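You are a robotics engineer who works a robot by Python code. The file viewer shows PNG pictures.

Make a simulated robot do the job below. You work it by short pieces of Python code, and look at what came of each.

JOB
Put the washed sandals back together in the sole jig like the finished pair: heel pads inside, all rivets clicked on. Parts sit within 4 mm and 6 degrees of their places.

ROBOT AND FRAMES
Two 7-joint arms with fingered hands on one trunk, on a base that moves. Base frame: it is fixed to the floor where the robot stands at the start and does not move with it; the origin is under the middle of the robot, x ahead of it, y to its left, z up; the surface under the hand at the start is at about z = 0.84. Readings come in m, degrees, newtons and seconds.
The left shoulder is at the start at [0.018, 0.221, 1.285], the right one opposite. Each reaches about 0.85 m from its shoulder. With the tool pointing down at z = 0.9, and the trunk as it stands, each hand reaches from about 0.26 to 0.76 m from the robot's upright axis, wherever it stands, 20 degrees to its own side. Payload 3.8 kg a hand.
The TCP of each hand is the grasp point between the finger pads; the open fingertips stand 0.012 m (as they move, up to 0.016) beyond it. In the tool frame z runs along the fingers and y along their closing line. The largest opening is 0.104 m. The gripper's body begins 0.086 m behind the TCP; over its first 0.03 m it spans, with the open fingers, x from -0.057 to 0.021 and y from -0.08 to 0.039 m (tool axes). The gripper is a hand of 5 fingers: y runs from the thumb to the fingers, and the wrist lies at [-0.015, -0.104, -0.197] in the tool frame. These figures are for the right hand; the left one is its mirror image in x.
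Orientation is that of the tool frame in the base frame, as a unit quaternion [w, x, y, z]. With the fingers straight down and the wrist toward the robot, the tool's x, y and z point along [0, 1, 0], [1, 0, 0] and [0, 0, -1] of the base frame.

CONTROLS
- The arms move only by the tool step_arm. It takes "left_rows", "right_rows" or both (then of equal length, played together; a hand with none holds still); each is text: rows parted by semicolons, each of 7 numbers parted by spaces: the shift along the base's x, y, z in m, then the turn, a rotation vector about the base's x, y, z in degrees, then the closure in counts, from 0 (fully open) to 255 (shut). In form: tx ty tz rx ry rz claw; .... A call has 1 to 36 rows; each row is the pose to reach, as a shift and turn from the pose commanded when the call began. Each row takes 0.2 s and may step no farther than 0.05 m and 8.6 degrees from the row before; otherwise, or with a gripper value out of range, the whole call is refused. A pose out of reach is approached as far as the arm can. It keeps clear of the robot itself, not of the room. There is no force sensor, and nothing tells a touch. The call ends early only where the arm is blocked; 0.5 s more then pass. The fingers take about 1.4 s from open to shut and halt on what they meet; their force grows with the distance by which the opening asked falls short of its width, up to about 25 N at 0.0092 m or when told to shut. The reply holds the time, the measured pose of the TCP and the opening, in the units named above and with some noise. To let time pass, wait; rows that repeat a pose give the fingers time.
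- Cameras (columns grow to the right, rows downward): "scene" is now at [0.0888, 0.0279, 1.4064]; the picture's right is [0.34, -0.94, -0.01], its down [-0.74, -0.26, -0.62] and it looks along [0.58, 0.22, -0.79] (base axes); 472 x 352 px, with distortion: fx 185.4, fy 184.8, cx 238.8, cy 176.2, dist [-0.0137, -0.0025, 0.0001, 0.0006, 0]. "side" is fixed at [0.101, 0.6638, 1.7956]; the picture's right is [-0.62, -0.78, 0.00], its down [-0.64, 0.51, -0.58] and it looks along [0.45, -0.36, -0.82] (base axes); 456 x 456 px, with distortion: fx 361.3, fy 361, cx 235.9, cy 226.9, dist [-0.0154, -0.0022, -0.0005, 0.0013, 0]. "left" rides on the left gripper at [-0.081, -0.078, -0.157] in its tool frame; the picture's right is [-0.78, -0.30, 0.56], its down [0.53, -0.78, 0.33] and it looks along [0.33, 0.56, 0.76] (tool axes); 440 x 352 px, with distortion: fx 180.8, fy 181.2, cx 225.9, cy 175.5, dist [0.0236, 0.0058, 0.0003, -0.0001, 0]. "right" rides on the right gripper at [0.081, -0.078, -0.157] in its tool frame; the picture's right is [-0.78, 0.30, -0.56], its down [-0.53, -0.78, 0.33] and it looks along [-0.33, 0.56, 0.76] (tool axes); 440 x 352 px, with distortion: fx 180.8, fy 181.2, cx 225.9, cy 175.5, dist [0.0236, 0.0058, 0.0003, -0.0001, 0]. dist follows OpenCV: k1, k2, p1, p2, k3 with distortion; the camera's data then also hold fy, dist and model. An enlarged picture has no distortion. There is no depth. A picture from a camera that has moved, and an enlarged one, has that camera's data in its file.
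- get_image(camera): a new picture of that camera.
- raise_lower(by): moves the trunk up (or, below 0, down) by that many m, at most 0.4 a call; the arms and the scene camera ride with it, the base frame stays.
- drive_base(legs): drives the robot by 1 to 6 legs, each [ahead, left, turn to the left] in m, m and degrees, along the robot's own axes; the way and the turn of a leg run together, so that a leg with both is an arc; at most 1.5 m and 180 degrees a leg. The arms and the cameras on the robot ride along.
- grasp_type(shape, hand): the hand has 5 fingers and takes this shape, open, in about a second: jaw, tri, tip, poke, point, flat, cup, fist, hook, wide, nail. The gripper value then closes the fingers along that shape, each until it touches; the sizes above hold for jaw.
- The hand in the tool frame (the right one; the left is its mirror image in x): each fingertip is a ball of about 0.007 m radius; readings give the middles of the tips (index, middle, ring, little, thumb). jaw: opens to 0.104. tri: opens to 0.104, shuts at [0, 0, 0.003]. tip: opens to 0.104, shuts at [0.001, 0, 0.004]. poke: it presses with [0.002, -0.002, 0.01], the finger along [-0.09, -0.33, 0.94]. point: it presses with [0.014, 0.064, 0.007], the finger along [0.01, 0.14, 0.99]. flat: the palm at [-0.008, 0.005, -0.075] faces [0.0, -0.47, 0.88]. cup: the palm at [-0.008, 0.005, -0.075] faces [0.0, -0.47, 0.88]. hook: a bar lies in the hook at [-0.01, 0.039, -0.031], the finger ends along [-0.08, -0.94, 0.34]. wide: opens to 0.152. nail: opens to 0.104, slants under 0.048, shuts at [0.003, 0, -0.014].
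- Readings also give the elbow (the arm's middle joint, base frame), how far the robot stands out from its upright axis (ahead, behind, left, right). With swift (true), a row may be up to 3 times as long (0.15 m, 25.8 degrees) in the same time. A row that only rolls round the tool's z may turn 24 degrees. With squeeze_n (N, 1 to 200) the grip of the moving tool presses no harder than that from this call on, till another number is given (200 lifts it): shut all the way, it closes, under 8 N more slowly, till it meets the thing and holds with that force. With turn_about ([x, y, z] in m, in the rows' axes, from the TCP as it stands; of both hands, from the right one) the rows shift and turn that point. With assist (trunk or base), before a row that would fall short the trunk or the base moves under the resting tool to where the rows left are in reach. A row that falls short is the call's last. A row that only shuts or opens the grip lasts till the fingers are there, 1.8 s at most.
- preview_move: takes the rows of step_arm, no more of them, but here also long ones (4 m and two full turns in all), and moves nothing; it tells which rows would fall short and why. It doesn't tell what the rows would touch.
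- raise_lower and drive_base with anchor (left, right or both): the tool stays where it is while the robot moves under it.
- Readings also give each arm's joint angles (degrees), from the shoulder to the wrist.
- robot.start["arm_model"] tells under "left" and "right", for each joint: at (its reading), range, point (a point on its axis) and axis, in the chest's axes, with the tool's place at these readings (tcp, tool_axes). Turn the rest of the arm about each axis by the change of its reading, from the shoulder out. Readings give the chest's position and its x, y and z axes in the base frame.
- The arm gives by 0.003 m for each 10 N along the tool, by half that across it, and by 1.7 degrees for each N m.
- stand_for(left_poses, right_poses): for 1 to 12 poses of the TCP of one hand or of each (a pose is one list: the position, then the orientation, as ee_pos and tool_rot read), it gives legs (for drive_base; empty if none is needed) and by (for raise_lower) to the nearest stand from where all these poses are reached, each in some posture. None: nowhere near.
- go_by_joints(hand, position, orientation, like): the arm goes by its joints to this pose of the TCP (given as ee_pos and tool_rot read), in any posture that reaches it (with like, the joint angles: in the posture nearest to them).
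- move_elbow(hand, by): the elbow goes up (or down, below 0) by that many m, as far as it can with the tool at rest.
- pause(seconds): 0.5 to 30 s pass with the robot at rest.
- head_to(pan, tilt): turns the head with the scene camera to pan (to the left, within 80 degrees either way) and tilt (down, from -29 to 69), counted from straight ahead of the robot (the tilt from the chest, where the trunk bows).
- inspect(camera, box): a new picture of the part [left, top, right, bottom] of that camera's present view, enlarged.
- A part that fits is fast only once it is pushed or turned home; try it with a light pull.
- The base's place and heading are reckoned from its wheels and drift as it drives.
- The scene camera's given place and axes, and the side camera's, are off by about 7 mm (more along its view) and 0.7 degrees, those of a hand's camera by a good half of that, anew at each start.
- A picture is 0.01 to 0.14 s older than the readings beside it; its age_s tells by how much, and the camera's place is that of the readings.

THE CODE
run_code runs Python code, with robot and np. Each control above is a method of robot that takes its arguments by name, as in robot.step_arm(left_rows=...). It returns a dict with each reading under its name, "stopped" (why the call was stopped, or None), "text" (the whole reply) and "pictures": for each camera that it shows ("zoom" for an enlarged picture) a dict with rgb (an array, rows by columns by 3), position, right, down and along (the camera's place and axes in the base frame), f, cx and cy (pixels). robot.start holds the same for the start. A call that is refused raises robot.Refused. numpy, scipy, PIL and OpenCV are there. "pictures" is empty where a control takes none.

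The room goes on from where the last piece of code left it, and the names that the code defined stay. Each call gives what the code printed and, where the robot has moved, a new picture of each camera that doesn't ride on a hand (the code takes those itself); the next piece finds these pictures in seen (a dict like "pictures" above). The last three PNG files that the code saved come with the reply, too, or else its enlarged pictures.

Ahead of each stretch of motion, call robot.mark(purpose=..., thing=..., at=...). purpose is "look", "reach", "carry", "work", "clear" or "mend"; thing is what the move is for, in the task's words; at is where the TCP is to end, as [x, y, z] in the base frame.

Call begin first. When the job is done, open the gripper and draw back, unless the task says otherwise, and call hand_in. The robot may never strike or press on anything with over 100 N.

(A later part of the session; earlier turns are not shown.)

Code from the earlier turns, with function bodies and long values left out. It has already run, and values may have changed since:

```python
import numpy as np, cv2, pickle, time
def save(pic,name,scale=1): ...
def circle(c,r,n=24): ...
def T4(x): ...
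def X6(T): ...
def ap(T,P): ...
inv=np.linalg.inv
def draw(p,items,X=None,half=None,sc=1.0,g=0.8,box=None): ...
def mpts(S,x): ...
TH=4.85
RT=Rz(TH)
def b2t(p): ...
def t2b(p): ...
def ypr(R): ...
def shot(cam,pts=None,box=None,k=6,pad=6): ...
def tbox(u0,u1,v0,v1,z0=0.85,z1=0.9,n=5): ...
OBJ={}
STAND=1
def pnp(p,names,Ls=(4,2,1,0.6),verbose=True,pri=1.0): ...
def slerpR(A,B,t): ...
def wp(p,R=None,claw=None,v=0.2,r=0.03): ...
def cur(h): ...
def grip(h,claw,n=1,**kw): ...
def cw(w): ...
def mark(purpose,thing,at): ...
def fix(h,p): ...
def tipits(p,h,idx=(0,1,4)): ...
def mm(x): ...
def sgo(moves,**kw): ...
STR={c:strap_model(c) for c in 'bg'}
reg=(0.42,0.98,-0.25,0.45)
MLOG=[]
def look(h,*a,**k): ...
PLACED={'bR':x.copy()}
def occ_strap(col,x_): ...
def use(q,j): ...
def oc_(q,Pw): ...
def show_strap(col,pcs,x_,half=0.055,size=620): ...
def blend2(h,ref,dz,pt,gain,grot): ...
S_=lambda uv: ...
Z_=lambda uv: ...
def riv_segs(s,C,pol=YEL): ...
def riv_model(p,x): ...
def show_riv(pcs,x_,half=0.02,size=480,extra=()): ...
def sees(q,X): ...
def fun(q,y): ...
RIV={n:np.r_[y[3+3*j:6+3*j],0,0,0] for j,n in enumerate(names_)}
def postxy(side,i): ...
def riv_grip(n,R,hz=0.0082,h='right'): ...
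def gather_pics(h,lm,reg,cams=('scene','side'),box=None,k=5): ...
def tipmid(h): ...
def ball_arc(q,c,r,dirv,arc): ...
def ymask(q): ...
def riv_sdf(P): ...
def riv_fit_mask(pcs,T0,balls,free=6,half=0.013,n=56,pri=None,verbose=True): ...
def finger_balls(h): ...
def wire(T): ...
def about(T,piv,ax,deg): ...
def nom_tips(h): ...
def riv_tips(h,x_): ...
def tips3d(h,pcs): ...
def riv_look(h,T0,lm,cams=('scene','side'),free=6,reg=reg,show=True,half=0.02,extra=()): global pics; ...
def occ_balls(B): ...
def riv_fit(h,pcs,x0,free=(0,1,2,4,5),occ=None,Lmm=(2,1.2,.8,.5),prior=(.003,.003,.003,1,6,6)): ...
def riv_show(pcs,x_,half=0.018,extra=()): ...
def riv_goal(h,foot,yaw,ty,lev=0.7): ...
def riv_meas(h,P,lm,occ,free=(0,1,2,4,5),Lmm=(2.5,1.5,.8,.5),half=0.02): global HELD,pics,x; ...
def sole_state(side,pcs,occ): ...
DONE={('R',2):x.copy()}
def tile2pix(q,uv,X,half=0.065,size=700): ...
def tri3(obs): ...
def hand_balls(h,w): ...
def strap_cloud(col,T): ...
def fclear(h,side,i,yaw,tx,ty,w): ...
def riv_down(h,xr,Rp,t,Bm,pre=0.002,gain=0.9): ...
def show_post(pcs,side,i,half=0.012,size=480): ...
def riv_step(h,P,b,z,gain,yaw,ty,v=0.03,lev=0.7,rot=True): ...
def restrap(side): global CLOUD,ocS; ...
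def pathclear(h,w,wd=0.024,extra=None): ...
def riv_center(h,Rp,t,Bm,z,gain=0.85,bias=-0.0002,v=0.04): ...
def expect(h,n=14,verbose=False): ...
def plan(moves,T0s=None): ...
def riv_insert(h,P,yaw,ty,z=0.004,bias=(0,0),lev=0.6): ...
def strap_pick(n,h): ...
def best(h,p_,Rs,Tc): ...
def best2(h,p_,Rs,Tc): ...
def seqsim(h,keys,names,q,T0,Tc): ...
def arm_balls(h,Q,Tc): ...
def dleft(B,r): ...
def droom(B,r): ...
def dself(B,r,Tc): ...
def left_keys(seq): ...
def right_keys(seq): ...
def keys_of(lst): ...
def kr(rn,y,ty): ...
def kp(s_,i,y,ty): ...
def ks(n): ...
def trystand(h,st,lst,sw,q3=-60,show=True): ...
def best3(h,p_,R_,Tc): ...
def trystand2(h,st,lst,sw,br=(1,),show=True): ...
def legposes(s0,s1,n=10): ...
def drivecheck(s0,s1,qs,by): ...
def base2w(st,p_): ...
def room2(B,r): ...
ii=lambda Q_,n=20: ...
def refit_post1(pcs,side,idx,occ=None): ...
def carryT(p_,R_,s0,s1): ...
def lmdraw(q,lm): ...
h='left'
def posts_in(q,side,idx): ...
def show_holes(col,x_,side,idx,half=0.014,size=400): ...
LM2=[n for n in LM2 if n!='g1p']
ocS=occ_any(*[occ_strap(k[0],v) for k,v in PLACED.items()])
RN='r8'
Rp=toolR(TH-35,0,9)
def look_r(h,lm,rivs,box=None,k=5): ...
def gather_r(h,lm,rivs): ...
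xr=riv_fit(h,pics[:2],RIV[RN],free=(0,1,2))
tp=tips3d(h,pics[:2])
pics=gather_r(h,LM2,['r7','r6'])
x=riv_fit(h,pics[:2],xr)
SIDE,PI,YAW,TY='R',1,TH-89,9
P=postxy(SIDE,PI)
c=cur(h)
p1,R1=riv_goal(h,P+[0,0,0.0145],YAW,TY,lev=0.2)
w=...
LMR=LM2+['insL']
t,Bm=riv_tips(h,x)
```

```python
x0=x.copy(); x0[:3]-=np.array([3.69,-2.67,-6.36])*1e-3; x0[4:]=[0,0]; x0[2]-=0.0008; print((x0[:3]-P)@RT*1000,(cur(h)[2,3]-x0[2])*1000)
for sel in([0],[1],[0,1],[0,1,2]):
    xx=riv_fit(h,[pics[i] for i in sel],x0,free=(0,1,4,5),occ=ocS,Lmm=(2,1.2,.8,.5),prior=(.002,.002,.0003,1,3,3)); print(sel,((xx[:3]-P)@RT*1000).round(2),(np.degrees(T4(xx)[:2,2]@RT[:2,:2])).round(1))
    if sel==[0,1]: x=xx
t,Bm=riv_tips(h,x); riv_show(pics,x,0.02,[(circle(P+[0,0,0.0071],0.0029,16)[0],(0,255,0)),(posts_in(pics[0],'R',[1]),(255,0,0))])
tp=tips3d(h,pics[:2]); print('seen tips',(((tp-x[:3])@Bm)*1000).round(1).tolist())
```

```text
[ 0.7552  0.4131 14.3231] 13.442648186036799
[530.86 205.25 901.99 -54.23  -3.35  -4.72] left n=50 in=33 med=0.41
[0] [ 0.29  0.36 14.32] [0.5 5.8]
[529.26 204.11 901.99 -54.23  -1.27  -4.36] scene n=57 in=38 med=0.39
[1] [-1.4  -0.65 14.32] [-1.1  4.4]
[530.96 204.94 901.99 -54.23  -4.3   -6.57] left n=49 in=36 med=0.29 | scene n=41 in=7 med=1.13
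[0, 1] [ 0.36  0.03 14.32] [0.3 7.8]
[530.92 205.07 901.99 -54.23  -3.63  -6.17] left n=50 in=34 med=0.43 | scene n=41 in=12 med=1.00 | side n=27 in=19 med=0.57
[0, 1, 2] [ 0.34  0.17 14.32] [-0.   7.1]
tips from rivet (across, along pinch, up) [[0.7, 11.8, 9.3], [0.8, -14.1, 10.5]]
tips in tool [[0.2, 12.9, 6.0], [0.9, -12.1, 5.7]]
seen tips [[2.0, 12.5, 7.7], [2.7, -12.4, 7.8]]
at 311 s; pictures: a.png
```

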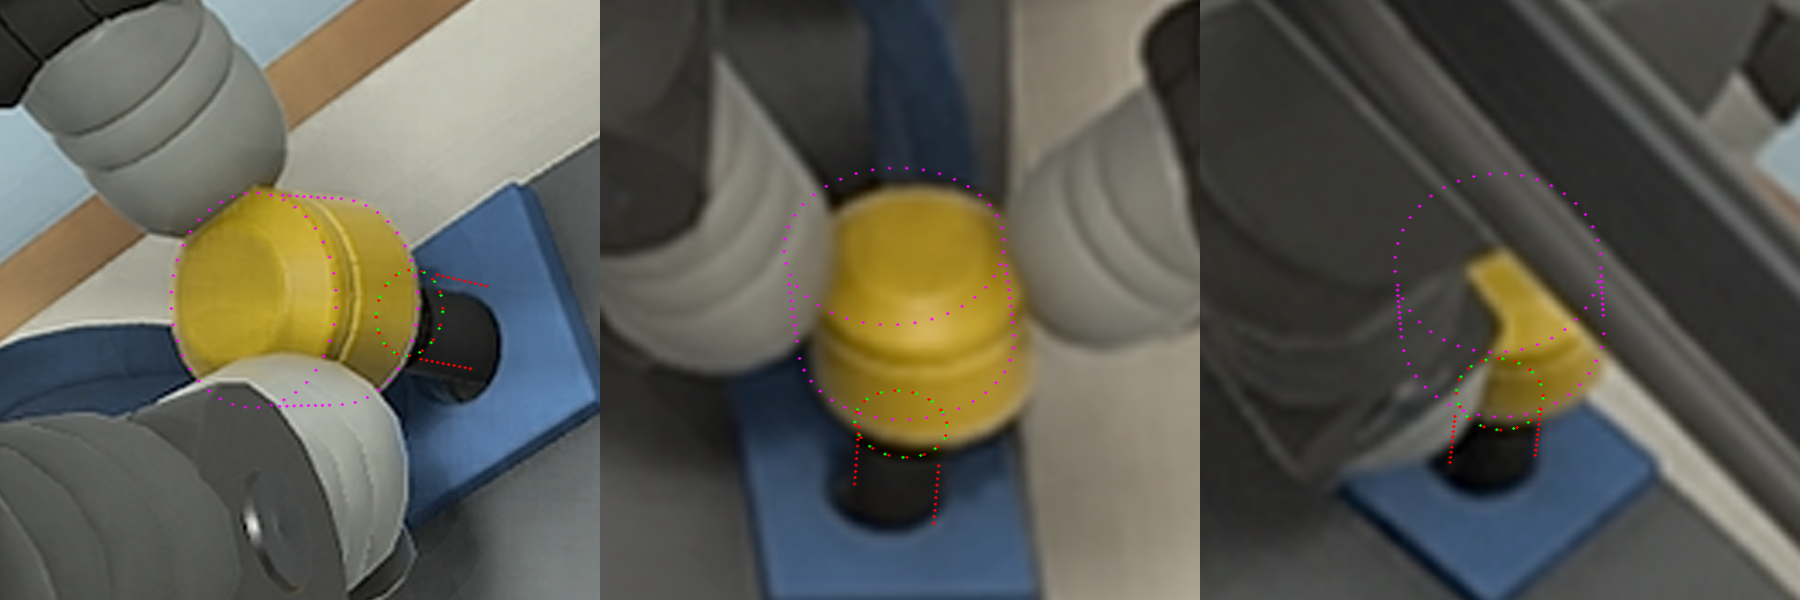

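```python
def pnp_x(p,lm,straps=(),rivs=(),pri=1.0,Ls=(4,2.5,1.2,0.6)):
    names=list(lm); tmp=[]
    for k in straps: OBJ[k]=dict(S=STR[k[0]](p,PLACED[k]),x=PLACED[k]); tmp.append(k)
    for n in rivs: x0=RIV[n].copy(); x0[2]=0.8510; OBJ[n]=dict(S=riv_model(p,x0),x=x0); tmp.append(n)
    pnp(p,names+tmp,Ls=Ls,pri=pri)
    for k in tmp: OBJ.pop(k)
def gather_x(h,lm,straps=(),rivs=(),pri=1.6):
    p=shot(h,box=[20,0,440,352] if h=='left' else [0,0,420,352],k=5); pnp_x(p,lm,straps,rivs,pri); T=fix(h,p); print(h,'true',(T[:3,3]*1000).round(2),ypr(T[:3,:3]).round(2))
    e=[m for m in MLOG if m['h']==h and m['stand']==STAND]
    if e: e[-1]['true']=cur(h)
    pcs=[p]
    for c_ in('scene','side'): q=shot(c_,tbox(*reg),k=6); pnp_x(q,lm,straps); pcs.append(q)
    return pcs
LMA=LM2+['insL','insR']
pics=gather_x(h,LMA,['bR','bL']); expect(h,verbose=True)
x0[:3]=ap(cur(h),[0,0.0005,0.0037])-[0,0,0.0098]; print((x0[:3]-P)@RT*1000,(cur(h)[2,3]-x0[2])*1000)
for sel in([0],[1],[0,1],[0,1,2]):
    xx=riv_fit(h,[pics[i] for i in sel],x0,free=(0,1,4,5),occ=ocS,Lmm=(2,1.2,.8,.5),prior=(.002,.002,.0003,1,3,3)); print(sel,((xx[:3]-P)@RT*1000).round(2),(np.degrees(T4(xx)[:2,2]@RT[:2,:2])).round(1))
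    if sel==[0,1]: x=xx
t,Bm=riv_tips(h,x); riv_show(pics,x,0.02,[(posts_in(pics[0],'R',[1]),(255,0,0))])
tp=tips3d(h,pics[:2]); print('seen tips',(((tp-x[:3])@Bm)*1000).round(1).tolist())
save(draw(pics[0],[(mpts(OBJ[n]['S'],OBJ[n]['x']),(255,0,0)) for n in LMA]+[(mpts(STR['b'](pics[0],PLACED['bR']),PLACED['bR']),(0,255,0))],sc=0.75),'b.png')
```

```text
pnp left [ 0.13 -0.15  0.04] [ 0.77 -1.07 -1.45] n 458 in 312 med 0.59
left true [532.08 204.36 913.45] [-84.06  -0.84   8.6 ]
pnp scene [ 0.02  0.01 -0.02] [-0.3   0.21  0.05] n 1004 in 947 med 0.28
pnp side [-0.    0.01 -0.03] [-0.3   0.15  0.14] n 624 in 590 med 0.19
now off its mean by [ 0.9 -0.5 -1.2] n 14
[ 1.9879 -1.1823 12.332 ] 13.450673682365743
[531.16 204.02 899.99 -54.23  -3.5   -5.6 ] left n=50 in=35 med=0.38
[0] [ 0.48 -0.9  12.33] [0.1 6.6]
[531.19 203.74 899.99 -54.23  -1.39  -5.24] scene n=53 in=36 med=0.36
[1] [ 0.5  -1.18 12.33] [-1.5  5.2]
[531.24 203.92 899.99 -54.23  -3.19  -5.97] left n=50 in=37 med=0.42 | scene n=52 in=36 med=0.44
[0, 1] [ 0.56 -1.   12.33] [-0.3  6.7]
[531.26 203.97 899.99 -54.23  -3.1   -5.87] left n=50 in=36 med=0.42 | scene n=51 in=38 med=0.42 | side n=26 in=21 med=0.34
[0, 1, 2] [ 0.58 -0.95 12.33] [-0.3  6.6]
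tips from rivet (across, along pinch, up) [[0.6, 11.9, 9.3], [0.8, -14.0, 10.5]]
tips in tool [[-1.0, 11.8, 3.9], [-0.3, -13.2, 3.0]]
seen tips [[0.5, 11.5, 9.6], [1.0, -13.5, 10.3]]
at 311 s; pictures: a.png, b.png
```

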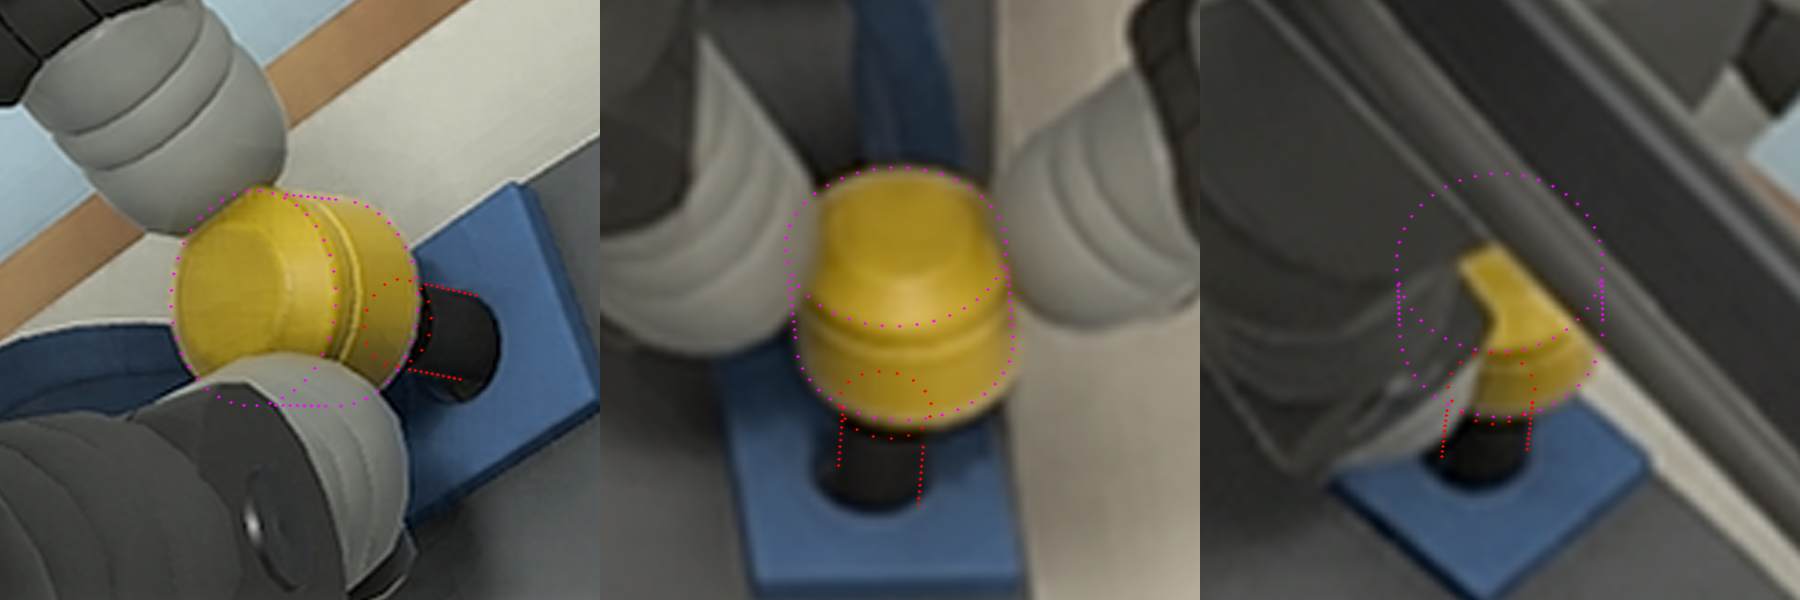

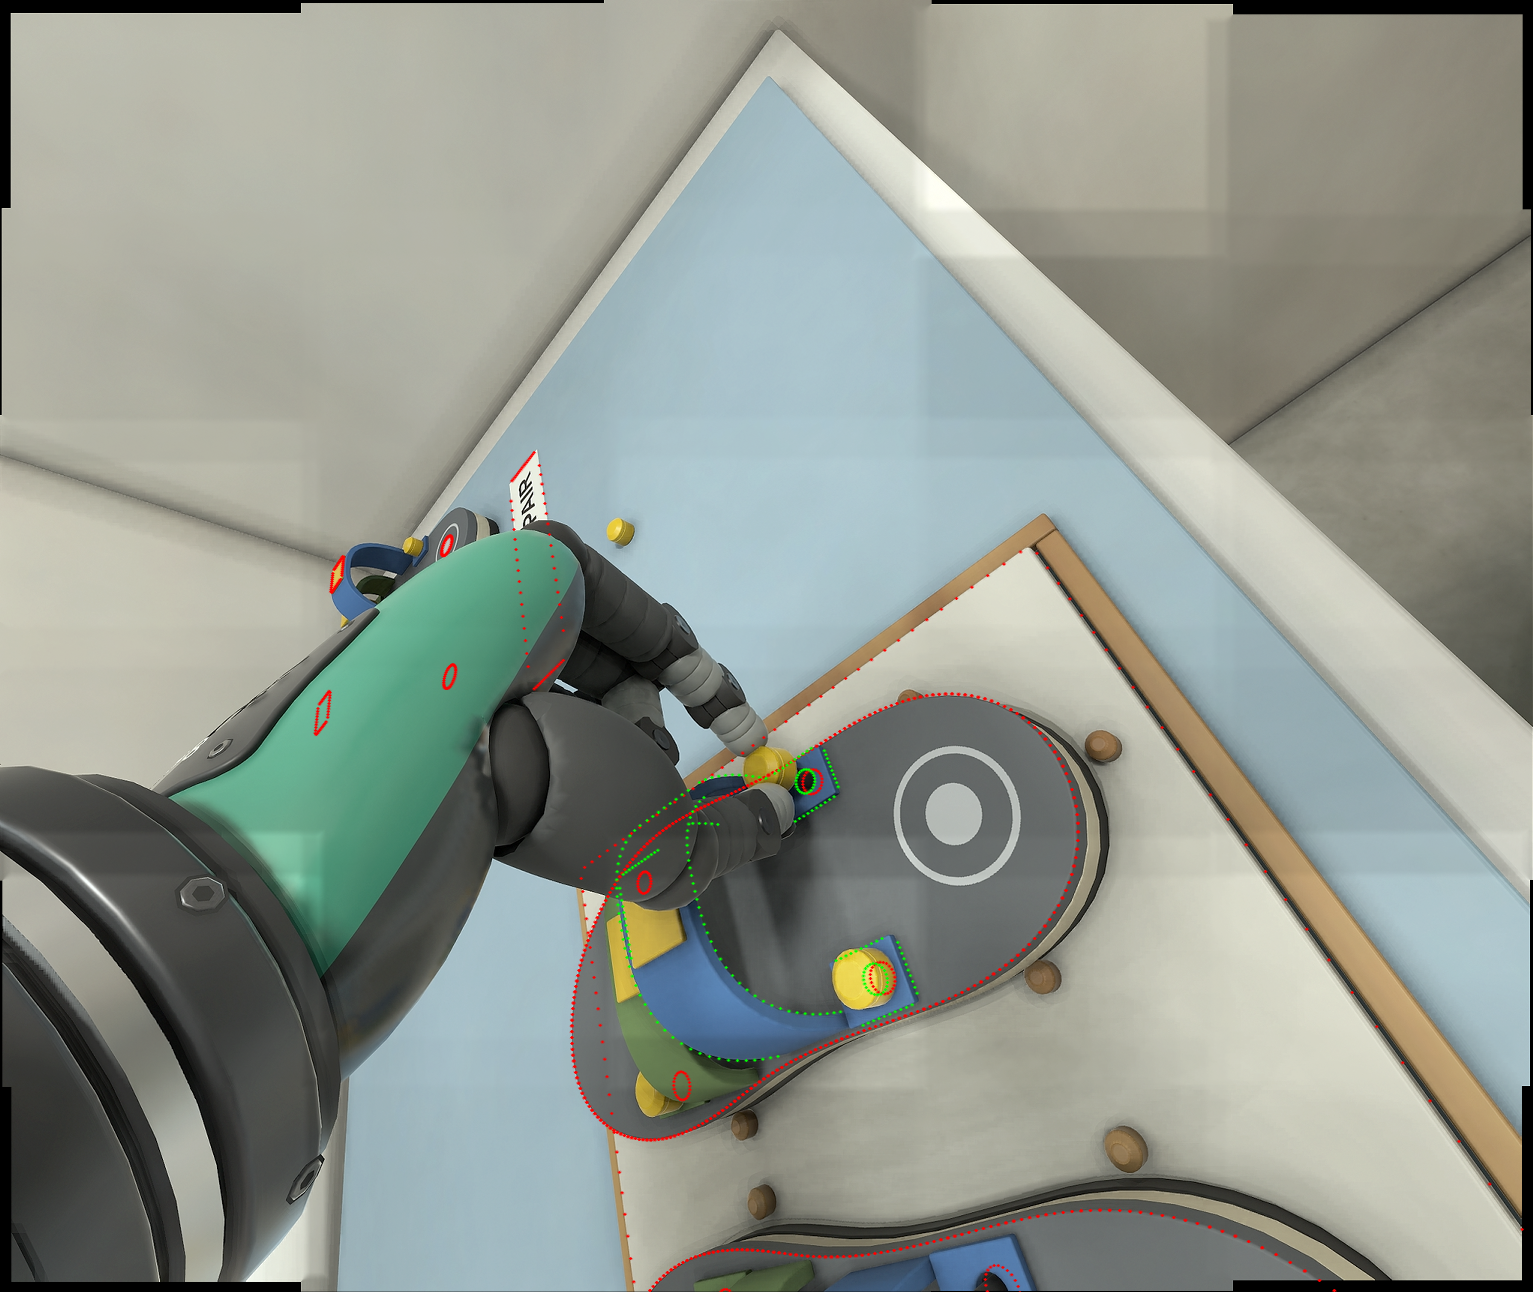

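```python
HELD=inv(cur(h))@T4(x)
def riv_meas2(h,P,lm,straps,half=0.02,zfree=0.0004,side=None,show=True):
    global HELD,x,pics
    pics=gather_x(h,lm,straps); x0=X6(cur(h)@HELD)
    x=riv_fit(h,pics,x0,occ=ocS,Lmm=(2,1.2,.8,.5),prior=(.002,.002,zfree/3,1,3,3))
    print('in hand change',mm(x-x0)); HELD=inv(cur(h))@T4(x); b=x[:3]-P
    print('foot from seat (u,v,z)',(b@RT*1000).round(2),'axis',(np.degrees(T4(x)[:2,2]@RT[:2,:2])).round(1)); expect(h,verbose=True); riv_tips(h,x)
    riv_show(pics,x,half,[(posts_in(pics[0],SIDE,[PI]),(255,0,0))]); return b
p1,R1=riv_goal(h,P+[0,0,0.0108],YAW,TY,0.75); e_=ypr(R1); print(e_-[TH,0,0],fclear('left','R',1,e_[0]-TH,e_[1],e_[2],.0125))
sgo({h:[wp(p1-[0.0003,-0.0002,0],R1,None,v=0.02)]})
b=riv_meas2(h,P,LMA,['bR','bL'])
```

```text
[-89.3495   4.4568   8.5361] 7.2 m2
sim left 2 rows q [ 53.  90. -51. 129.  81. -52.  -6.] sw 89 cl min 0.179 end 0.179 jm min 15 end 15 d 0.324
left 2 rows; off [ 2.1 -2.7 -2.2] [ 0.13 -0.21 -0.01]
left p [532.  199.3 910.7] ypr [-84.67   4.72   8.66] w 12.7 tip q [ 53.  89. -51. 128.  80. -53.  -6.] E [0.471 0.562 1.142] cl 0.177
t 312.6 base [0.0238, 0.2659, -40.9] chest [0.0321, 0.2596, 1.153] out [0.553, 0.358, 0.58, 0.541]
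pnp left [ 0.05 -0.07  0.06] [-0.78  0.4   0.45] n 543 in 398 med 0.56
left true [531.76 203.31 911.3 ] [-84.51   4.68   8.72]
pnp scene [ 0.01  0.01 -0.02] [-0.24  0.16  0.08] n 1050 in 994 med 0.29
pnp side [-0.01  0.01 -0.04] [-0.23  0.09  0.33] n 693 in 654 med 0.21
[531.04 204.06 897.68 -54.45   0.19  -1.93] left n=46 in=34 med=0.37 | scene n=47 in=39 med=0.41 | side n=35 in=31 med=0.25
in hand change [ 0.21 -0.1  -0.2   0.    0.53 -0.66]
foot from seat (u,v,z) [ 0.37 -0.84 10.01] axis [-1.2  1.6]
now off its mean by [ 0.4 -0.9 -0.5] n 14
tips from rivet (across, along pinch, up) [[0.4, 12.6, 8.4], [0.6, -12.2, 11.9]]
at 313 s; pictures: scene, side, a.png
```

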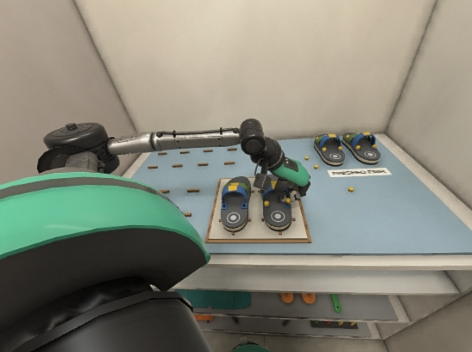

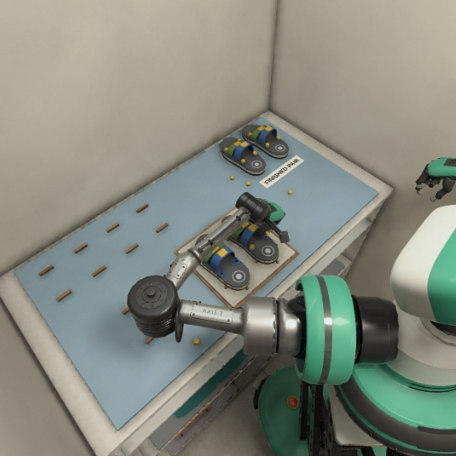

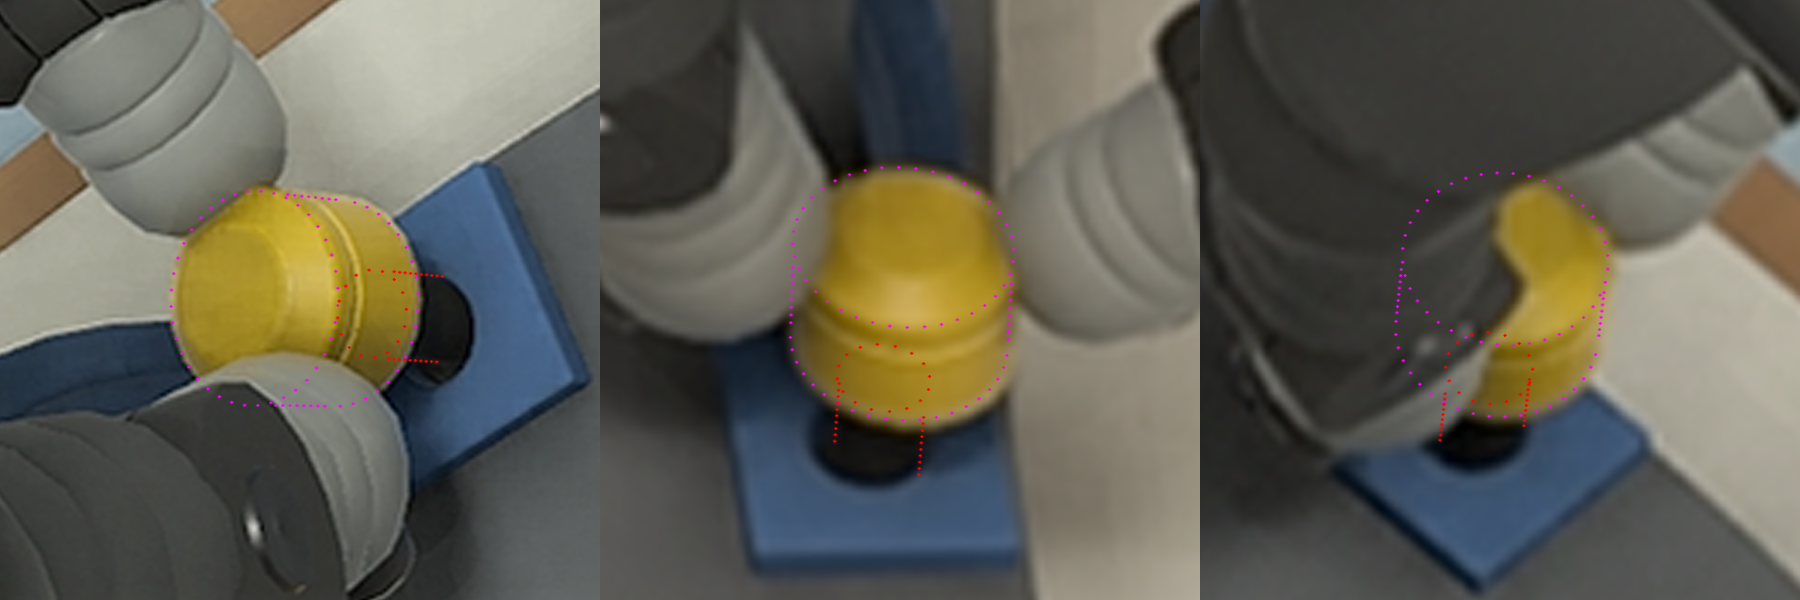

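```python
c=cur(h); p1=P+[0,0,0.0100]-c[:3,:3]@HELD[:3,3]+[-0.00035,0.0005,0.0004]
sgo({h:[wp(p1,None,None,v=0.012,r=0.0005),wp(p1-[0,0,0.006],None,None,v=0.014)]})
b=riv_meas2(h,P,LMA,['bR','bL'])
```

```text
sim left 5 rows q [ 53.  90. -51. 129.  80. -52.  -6.] sw 89 cl min 0.178 end 0.178 jm min 15 end 15 d 0.324
left 5 rows; off [0.7 0.2 0.3] [ 0.03 -0.02  0.  ]
left p [532.  200.8 905.4] ypr [-84.67   4.75   8.68] w 13.0 tip q [ 52.  90. -51. 128.  80. -52.  -6.] E [0.472 0.565 1.142] cl 0.178
t 314.2 base [0.0239, 0.2659, -40.9] chest [0.0322, 0.2595, 1.153] out [0.553, 0.358, 0.58, 0.541]
pnp left [ 0.06 -0.05  0.05] [-1.27  0.54 -0.36] n 541 in 374 med 0.62
left true [531.16 204.91 905.16] [-84.52   4.7    8.72]
pnp scene [ 0.01  0.01 -0.02] [-0.35  0.07  0.11] n 1027 in 974 med 0.30
pnp side [-0.01  0.01 -0.04] [-0.23  0.11  0.28] n 667 in 629 med 0.21
[530.54 205.59 891.41 -54.46   0.76  -1.94] left n=46 in=37 med=0.35 | scene n=47 in=45 med=0.26 | side n=36 in=33 med=0.20
in hand change [ 0.11 -0.07 -0.13  0.    0.56 -0.03]
foot from seat (u,v,z) [-0.    0.72  3.75] axis [-1.6  1.3]
now off its mean by [ 0.1  0.3 -0.5] n 14
tips from rivet (across, along pinch, up) [[0.3, 12.6, 8.5], [0.5, -12.2, 12.1]]
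at 314 s; pictures: scene, side, a.png
```

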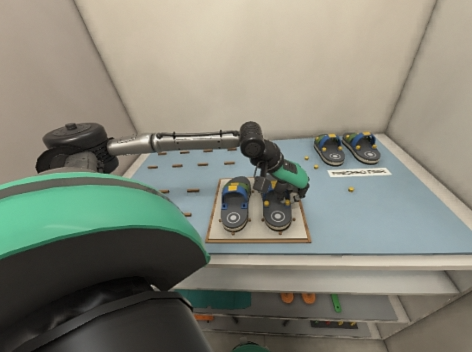

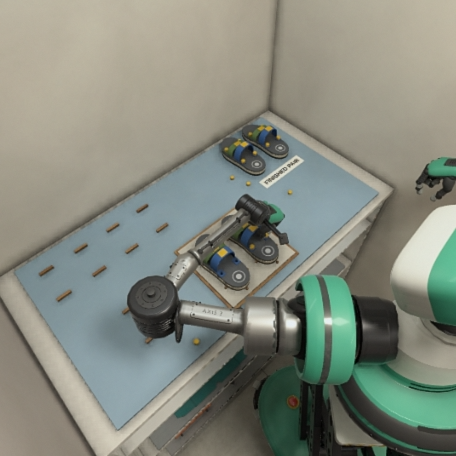

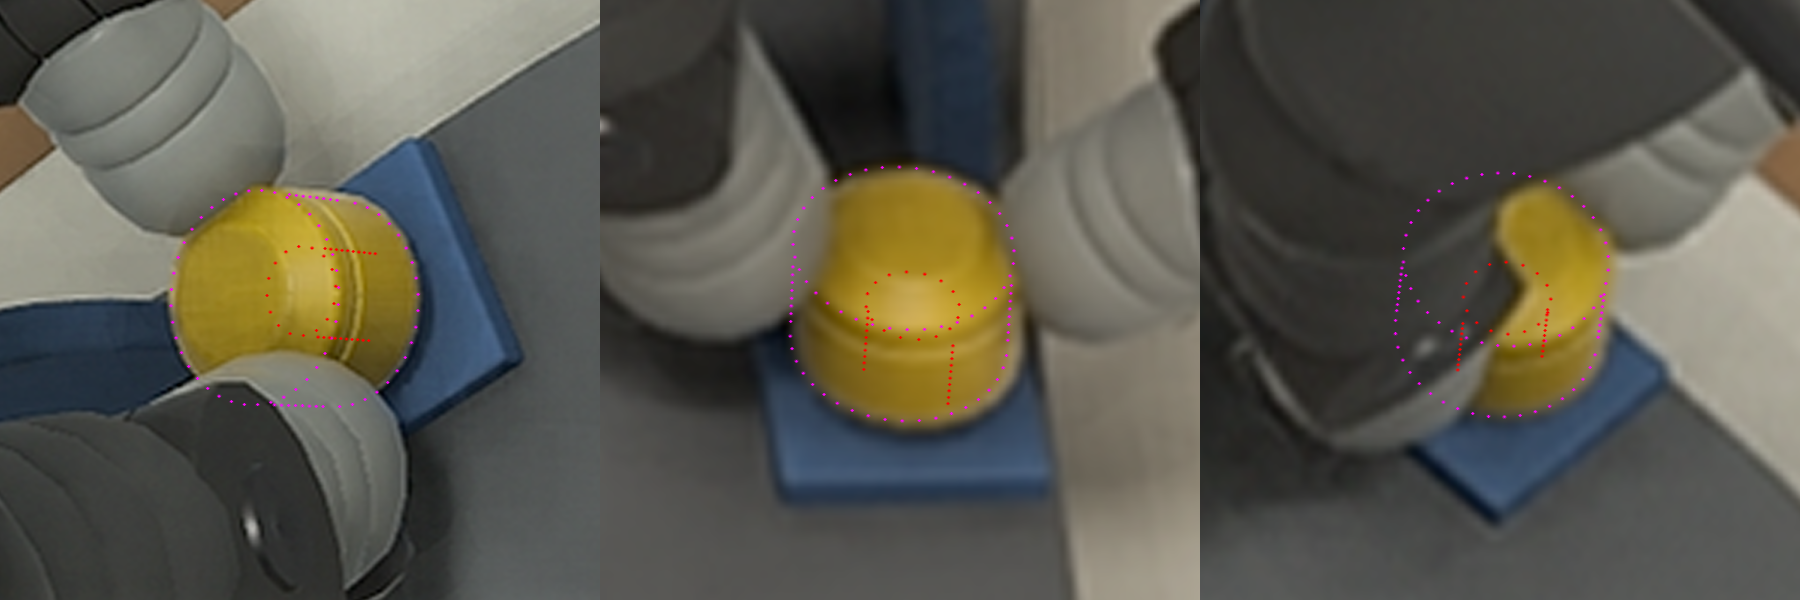

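```python
e=expect(h); c=cur(h); mark('work','rivet',e[:3,3]+[0,0,-0.004])
sgo({h:[wp(np.r_[e[:2,3]+[0,-0.0003],c[2,3]-b[2]-0.0036],None,None,v=0.015)]},squeeze_n=9)
b=riv_meas2(h,P,LMA,['bR','bL'],zfree=0.003); xi,d=sole_state('R',pics[1:],ocS)
```

```text
sim left 5 rows q [ 52.  89. -52. 128.  79. -51.  -5.] sw 90 cl min 0.174 end 0.174 jm min 15 end 16 d 0.325
left 5 rows; off [-0.7  0.4  1.8] [-0.1  -0.1   0.13]
left p [531.1 200.7 899.9] ypr [-84.53   4.64   8.76] w 12.5 tip q [ 52.  89. -52. 128.  79. -51.  -6.] E [0.469 0.565 1.14 ] cl 0.176
t 315.7 base [0.0238, 0.2659, -40.9] chest [0.0307, 0.2598, 1.1533] out [0.553, 0.358, 0.579, 0.541]
pnp left [ 0.18 -0.08  0.13] [-0.08  0.28 -0.22] n 496 in 351 med 0.59
left true [531.45 204.11 899.9 ] [-84.5    4.53   8.83]
pnp scene [ 0.01  0.01 -0.01] [-0.22  0.17  0.09] n 981 in 929 med 0.27
pnp side [-0.01  0.01 -0.03] [-0.27  0.08  0.19] n 607 in 582 med 0.19
[531.01 204.93 888.24 -54.46   1.29  -0.17] left n=36 in=34 med=0.22 | scene n=39 in=38 med=0.16 | side n=29 in=28 med=0.16
in hand change [0.15 0.18 2.09 0.   0.52 1.97]
foot from seat (u,v,z) [0.42 0.03 0.57] axis [-1.2 -0.5]
now off its mean by [ 0.4 -0.2  2. ] n 14
tips from rivet (across, along pinch, up) [[0.1, 9.6, 6.7], [0.3, -12.3, 9.9]]
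[528.38 234.86 884.89   4.95   0.    -0.41] scene n=98 in=94 med=0.14 | side n=71 in=71 med=0.13
insole at the posts moved [[0.1, 0.1, 0.3], [0.1, 0.1, 0.3], [0.1, 0.1, 0.9], [0.1, 0.1, 0.9]]
at 316 s; pictures: scene, side, a.png
```

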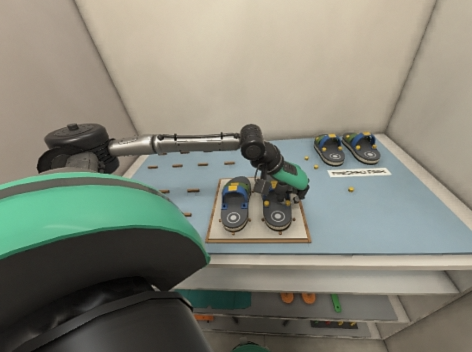

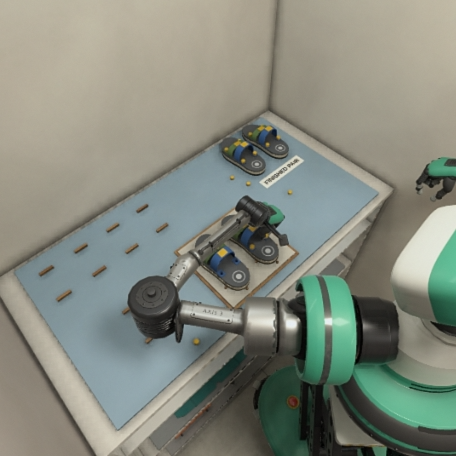

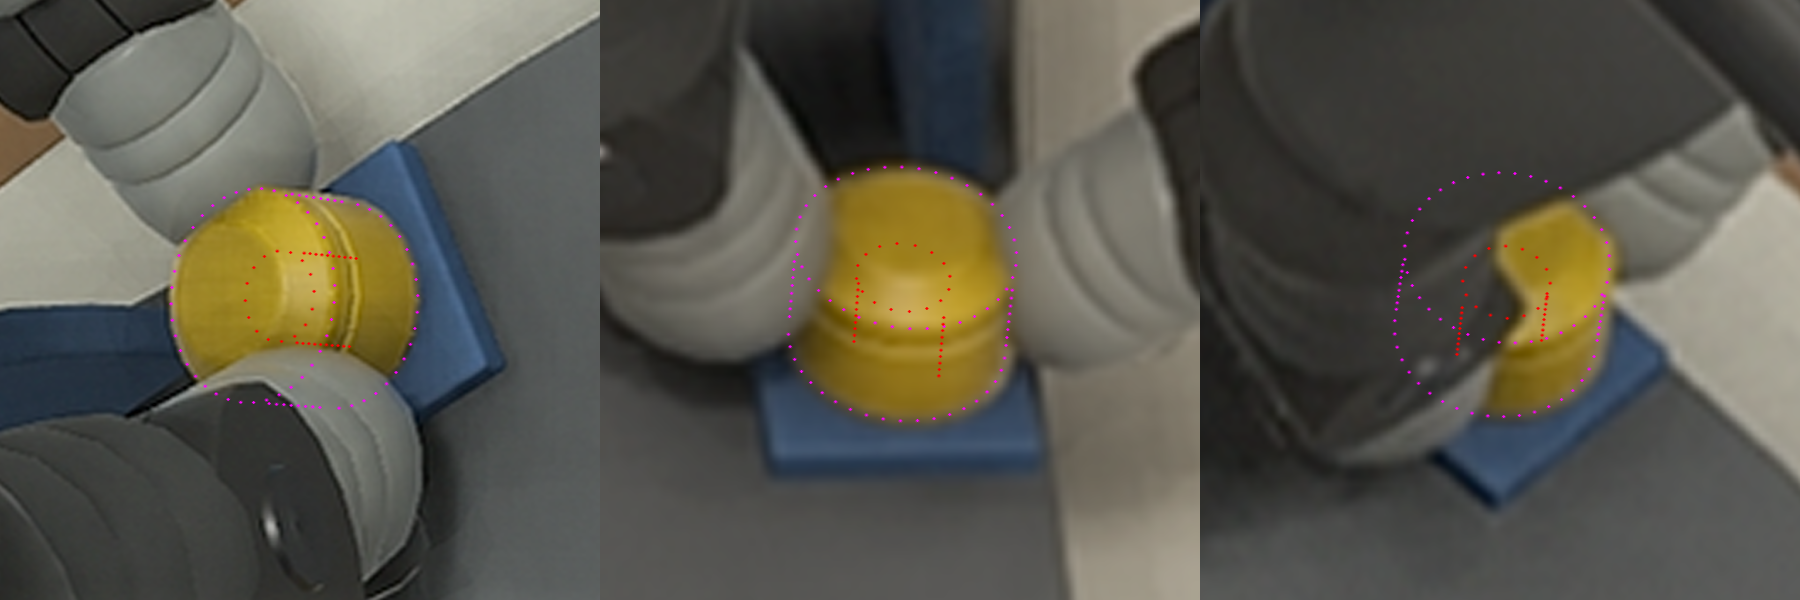

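```python
c=cur(h); zseat=c[2,3]; d0=d.copy(); b0=b.copy()
sgo({h:[wp(np.r_[c[:2,3],zseat+0.0046],None,None,v=0.02)]},squeeze_n=6)
b=riv_meas2(h,P,LMR,['bL'],zfree=0.003); xi,d=sole_state('R',pics,ocS); print('rivet rose',(b-b0)[2]*1000,'sole rose',((d-d0)[:,2]*1000).round(1))
```

```text
sim left 4 rows q [ 52.  89. -51. 128.  80. -52.  -6.] sw 89 cl min 0.175 end 0.178 jm min 16 end 16 d 0.325
left 4 rows; off [ 0.1 -0.2  0.5] [ 0.15  0.1  -0.09]
left p [531.3 200.5 904.9] ypr [-84.64   4.79   8.67] w 12.1 tip q [ 52.  89. -51. 128.  80. -52.  -6.] E [0.468 0.565 1.142] cl 0.177
t 317.1 base [0.0238, 0.2659, -40.9] chest [0.0312, 0.2597, 1.1533] out [0.553, 0.358, 0.58, 0.541]
pnp left [ 0.17 -0.03  0.05] [ 0.73  0.99 -0.98] n 247 in 213 med 0.31
left true [532.28 204.7  904.07] [-84.55   4.67   8.67]
pnp scene [ 0.03  0.04 -0.02] [-0.24  0.5  -0.17] n 800 in 769 med 0.26
pnp side [-0.    0.01 -0.03] [-0.25  0.11  0.11] n 481 in 462 med 0.19
[531.06 205.37 889.84 -54.49   0.83  -0.2 ] left n=43 in=38 med=0.28 | scene n=47 in=44 med=0.15 | side n=33 in=30 med=0.15
in hand change [-0.75 -0.18 -2.58  0.   -0.4  -0.24]
foot from seat (u,v,z) [0.5  0.46 2.17] axis [-0.8 -0.2]
now off its mean by [ 0.7  0.5 -0.3] n 14
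tips from rivet (across, along pinch, up) [[0.9, 12.0, 9.0], [1.1, -12.9, 12.6]]
[528.67 235.08 885.33   4.91  -0.85   0.24] left n=140 in=97 med=0.34 | scene n=102 in=97 med=0.28 | side n=82 in=81 med=0.38
insole at the posts moved [[0.4, 0.4, 0.3], [0.4, 0.4, 1.2], [0.5, 0.3, -0.1], [0.4, 0.3, 0.9]]
rivet rose 1.5997366728532914 sole rose [-0.   0.9 -1.  -0. ]
at 317 s; pictures: scene, side, a.png
```

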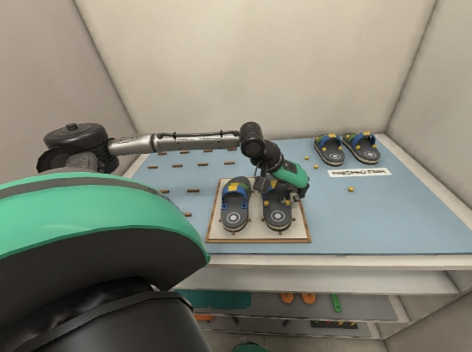

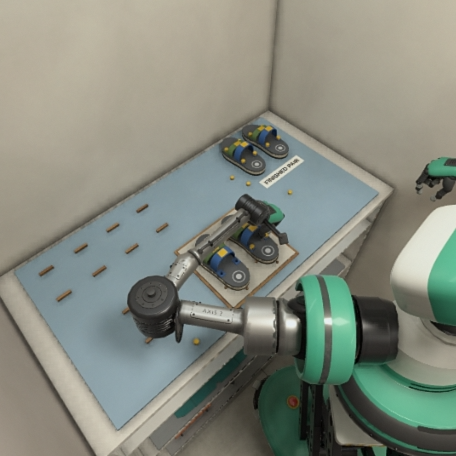

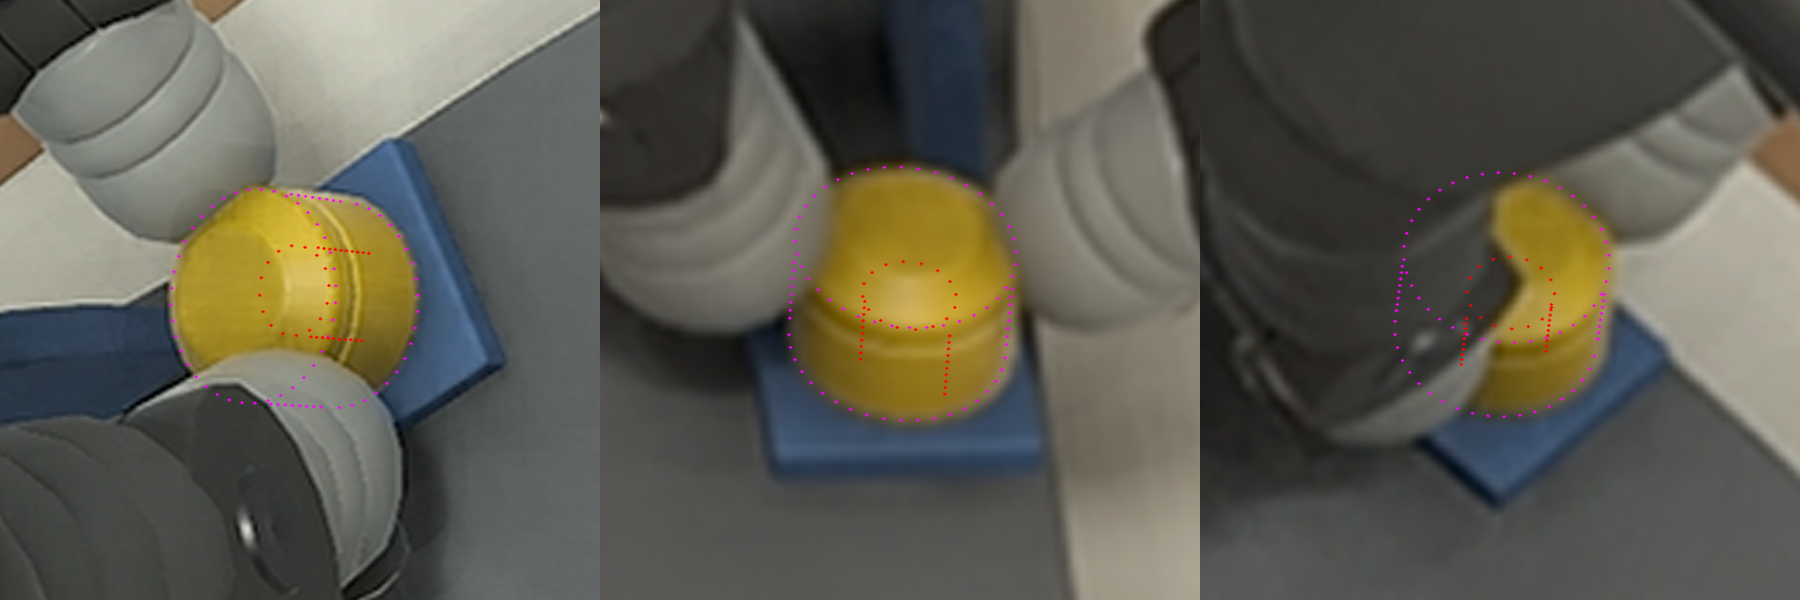

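```python
c=cur(h)
sgo({h:[wp(np.r_[c[:2,3]-[0.0005,0.0004],zseat+0.0018],None,None,v=0.015)]})
mark('clear','rivet',c[:3,3]+[0,0,0.07])
grip(h,cw(0.023))
pics=gather_x(h,LMR,['bL']); xi,d=sole_state('R',pics,ocS)
x0=np.r_[P+d[PI],0,0,0]; x=riv_fit(h,pics,x0,occ=ocS,prior=(.001,.001,.0005,1,3,3)); print('from post',((x[:3]-x0[:3])@RT*1000).round(2)); t,Bm=riv_tips(h,x); riv_show(pics,x,0.025)
DONE[(SIDE,PI)]=x; RIV.pop(RN); print(b2t(xi[:3])*1000,xi[3]-TH)
```

```text
sim left 2 rows q [ 52.  89. -51. 128.  79. -51.  -6.] sw 89 cl min 0.177 end 0.177 jm min 16 end 16 d 0.326
left 2 rows; off [ 0.1  0.  -1.6] [-0.05 -0.1  -0.12]
left p [530.9 200.1 901. ] ypr [-84.75   4.73   8.77] w 12.1 tip q [ 52.  89. -51. 128.  79. -52.  -6.] E [0.468 0.565 1.142] cl 0.176
t 317.9 base [0.0239, 0.2659, -40.9] chest [0.0337, 0.2594, 1.1523] out [0.553, 0.358, 0.58, 0.541]
left w 23.3 [[-0.5, 18.5, 4.1], [9.6, -3.4, -50.6], [23.4, -7.2, -56.7], [35.5, -7.1, -63.9], [-0.6, -18.7, 3.1]]
pnp left [ 0.09 -0.02 -0.06] [0.49 0.79 0.93] n 264 in 236 med 0.32
left true [531.68 204.7  901.68] [-84.53   4.65   8.71]
pnp scene [ 0.03  0.04 -0.02] [-0.27  0.52 -0.19] n 798 in 766 med 0.26
pnp side [-0.    0.01 -0.03] [-0.25  0.1   0.11] n 475 in 456 med 0.19
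[528.58 234.94 884.27   4.77   0.08   0.03] left n=135 in=93 med=0.32 | scene n=111 in=107 med=0.22 | side n=72 in=71 med=0.40
insole at the posts moved [[0.4, 0.2, -0.3], [0.2, 0.2, -0.4], [0.5, -0.1, -0.3], [0.2, -0.1, -0.4]]
[531.1  204.86 888.02   0.     0.04  -0.8 ] left n=71 in=59 med=0.35 | scene n=72 in=66 med=0.15 | side n=48 in=40 med=0.24
from post [ 0.27 -0.25  0.71]
tips from rivet (across, along pinch, up) [[0.3, 18.3, 7.9], [0.5, -18.6, 12.4]]
[546.5461 189.4089 884.2703] -0.08003802981850416
at 319 s; pictures: scene, side, a.png
```

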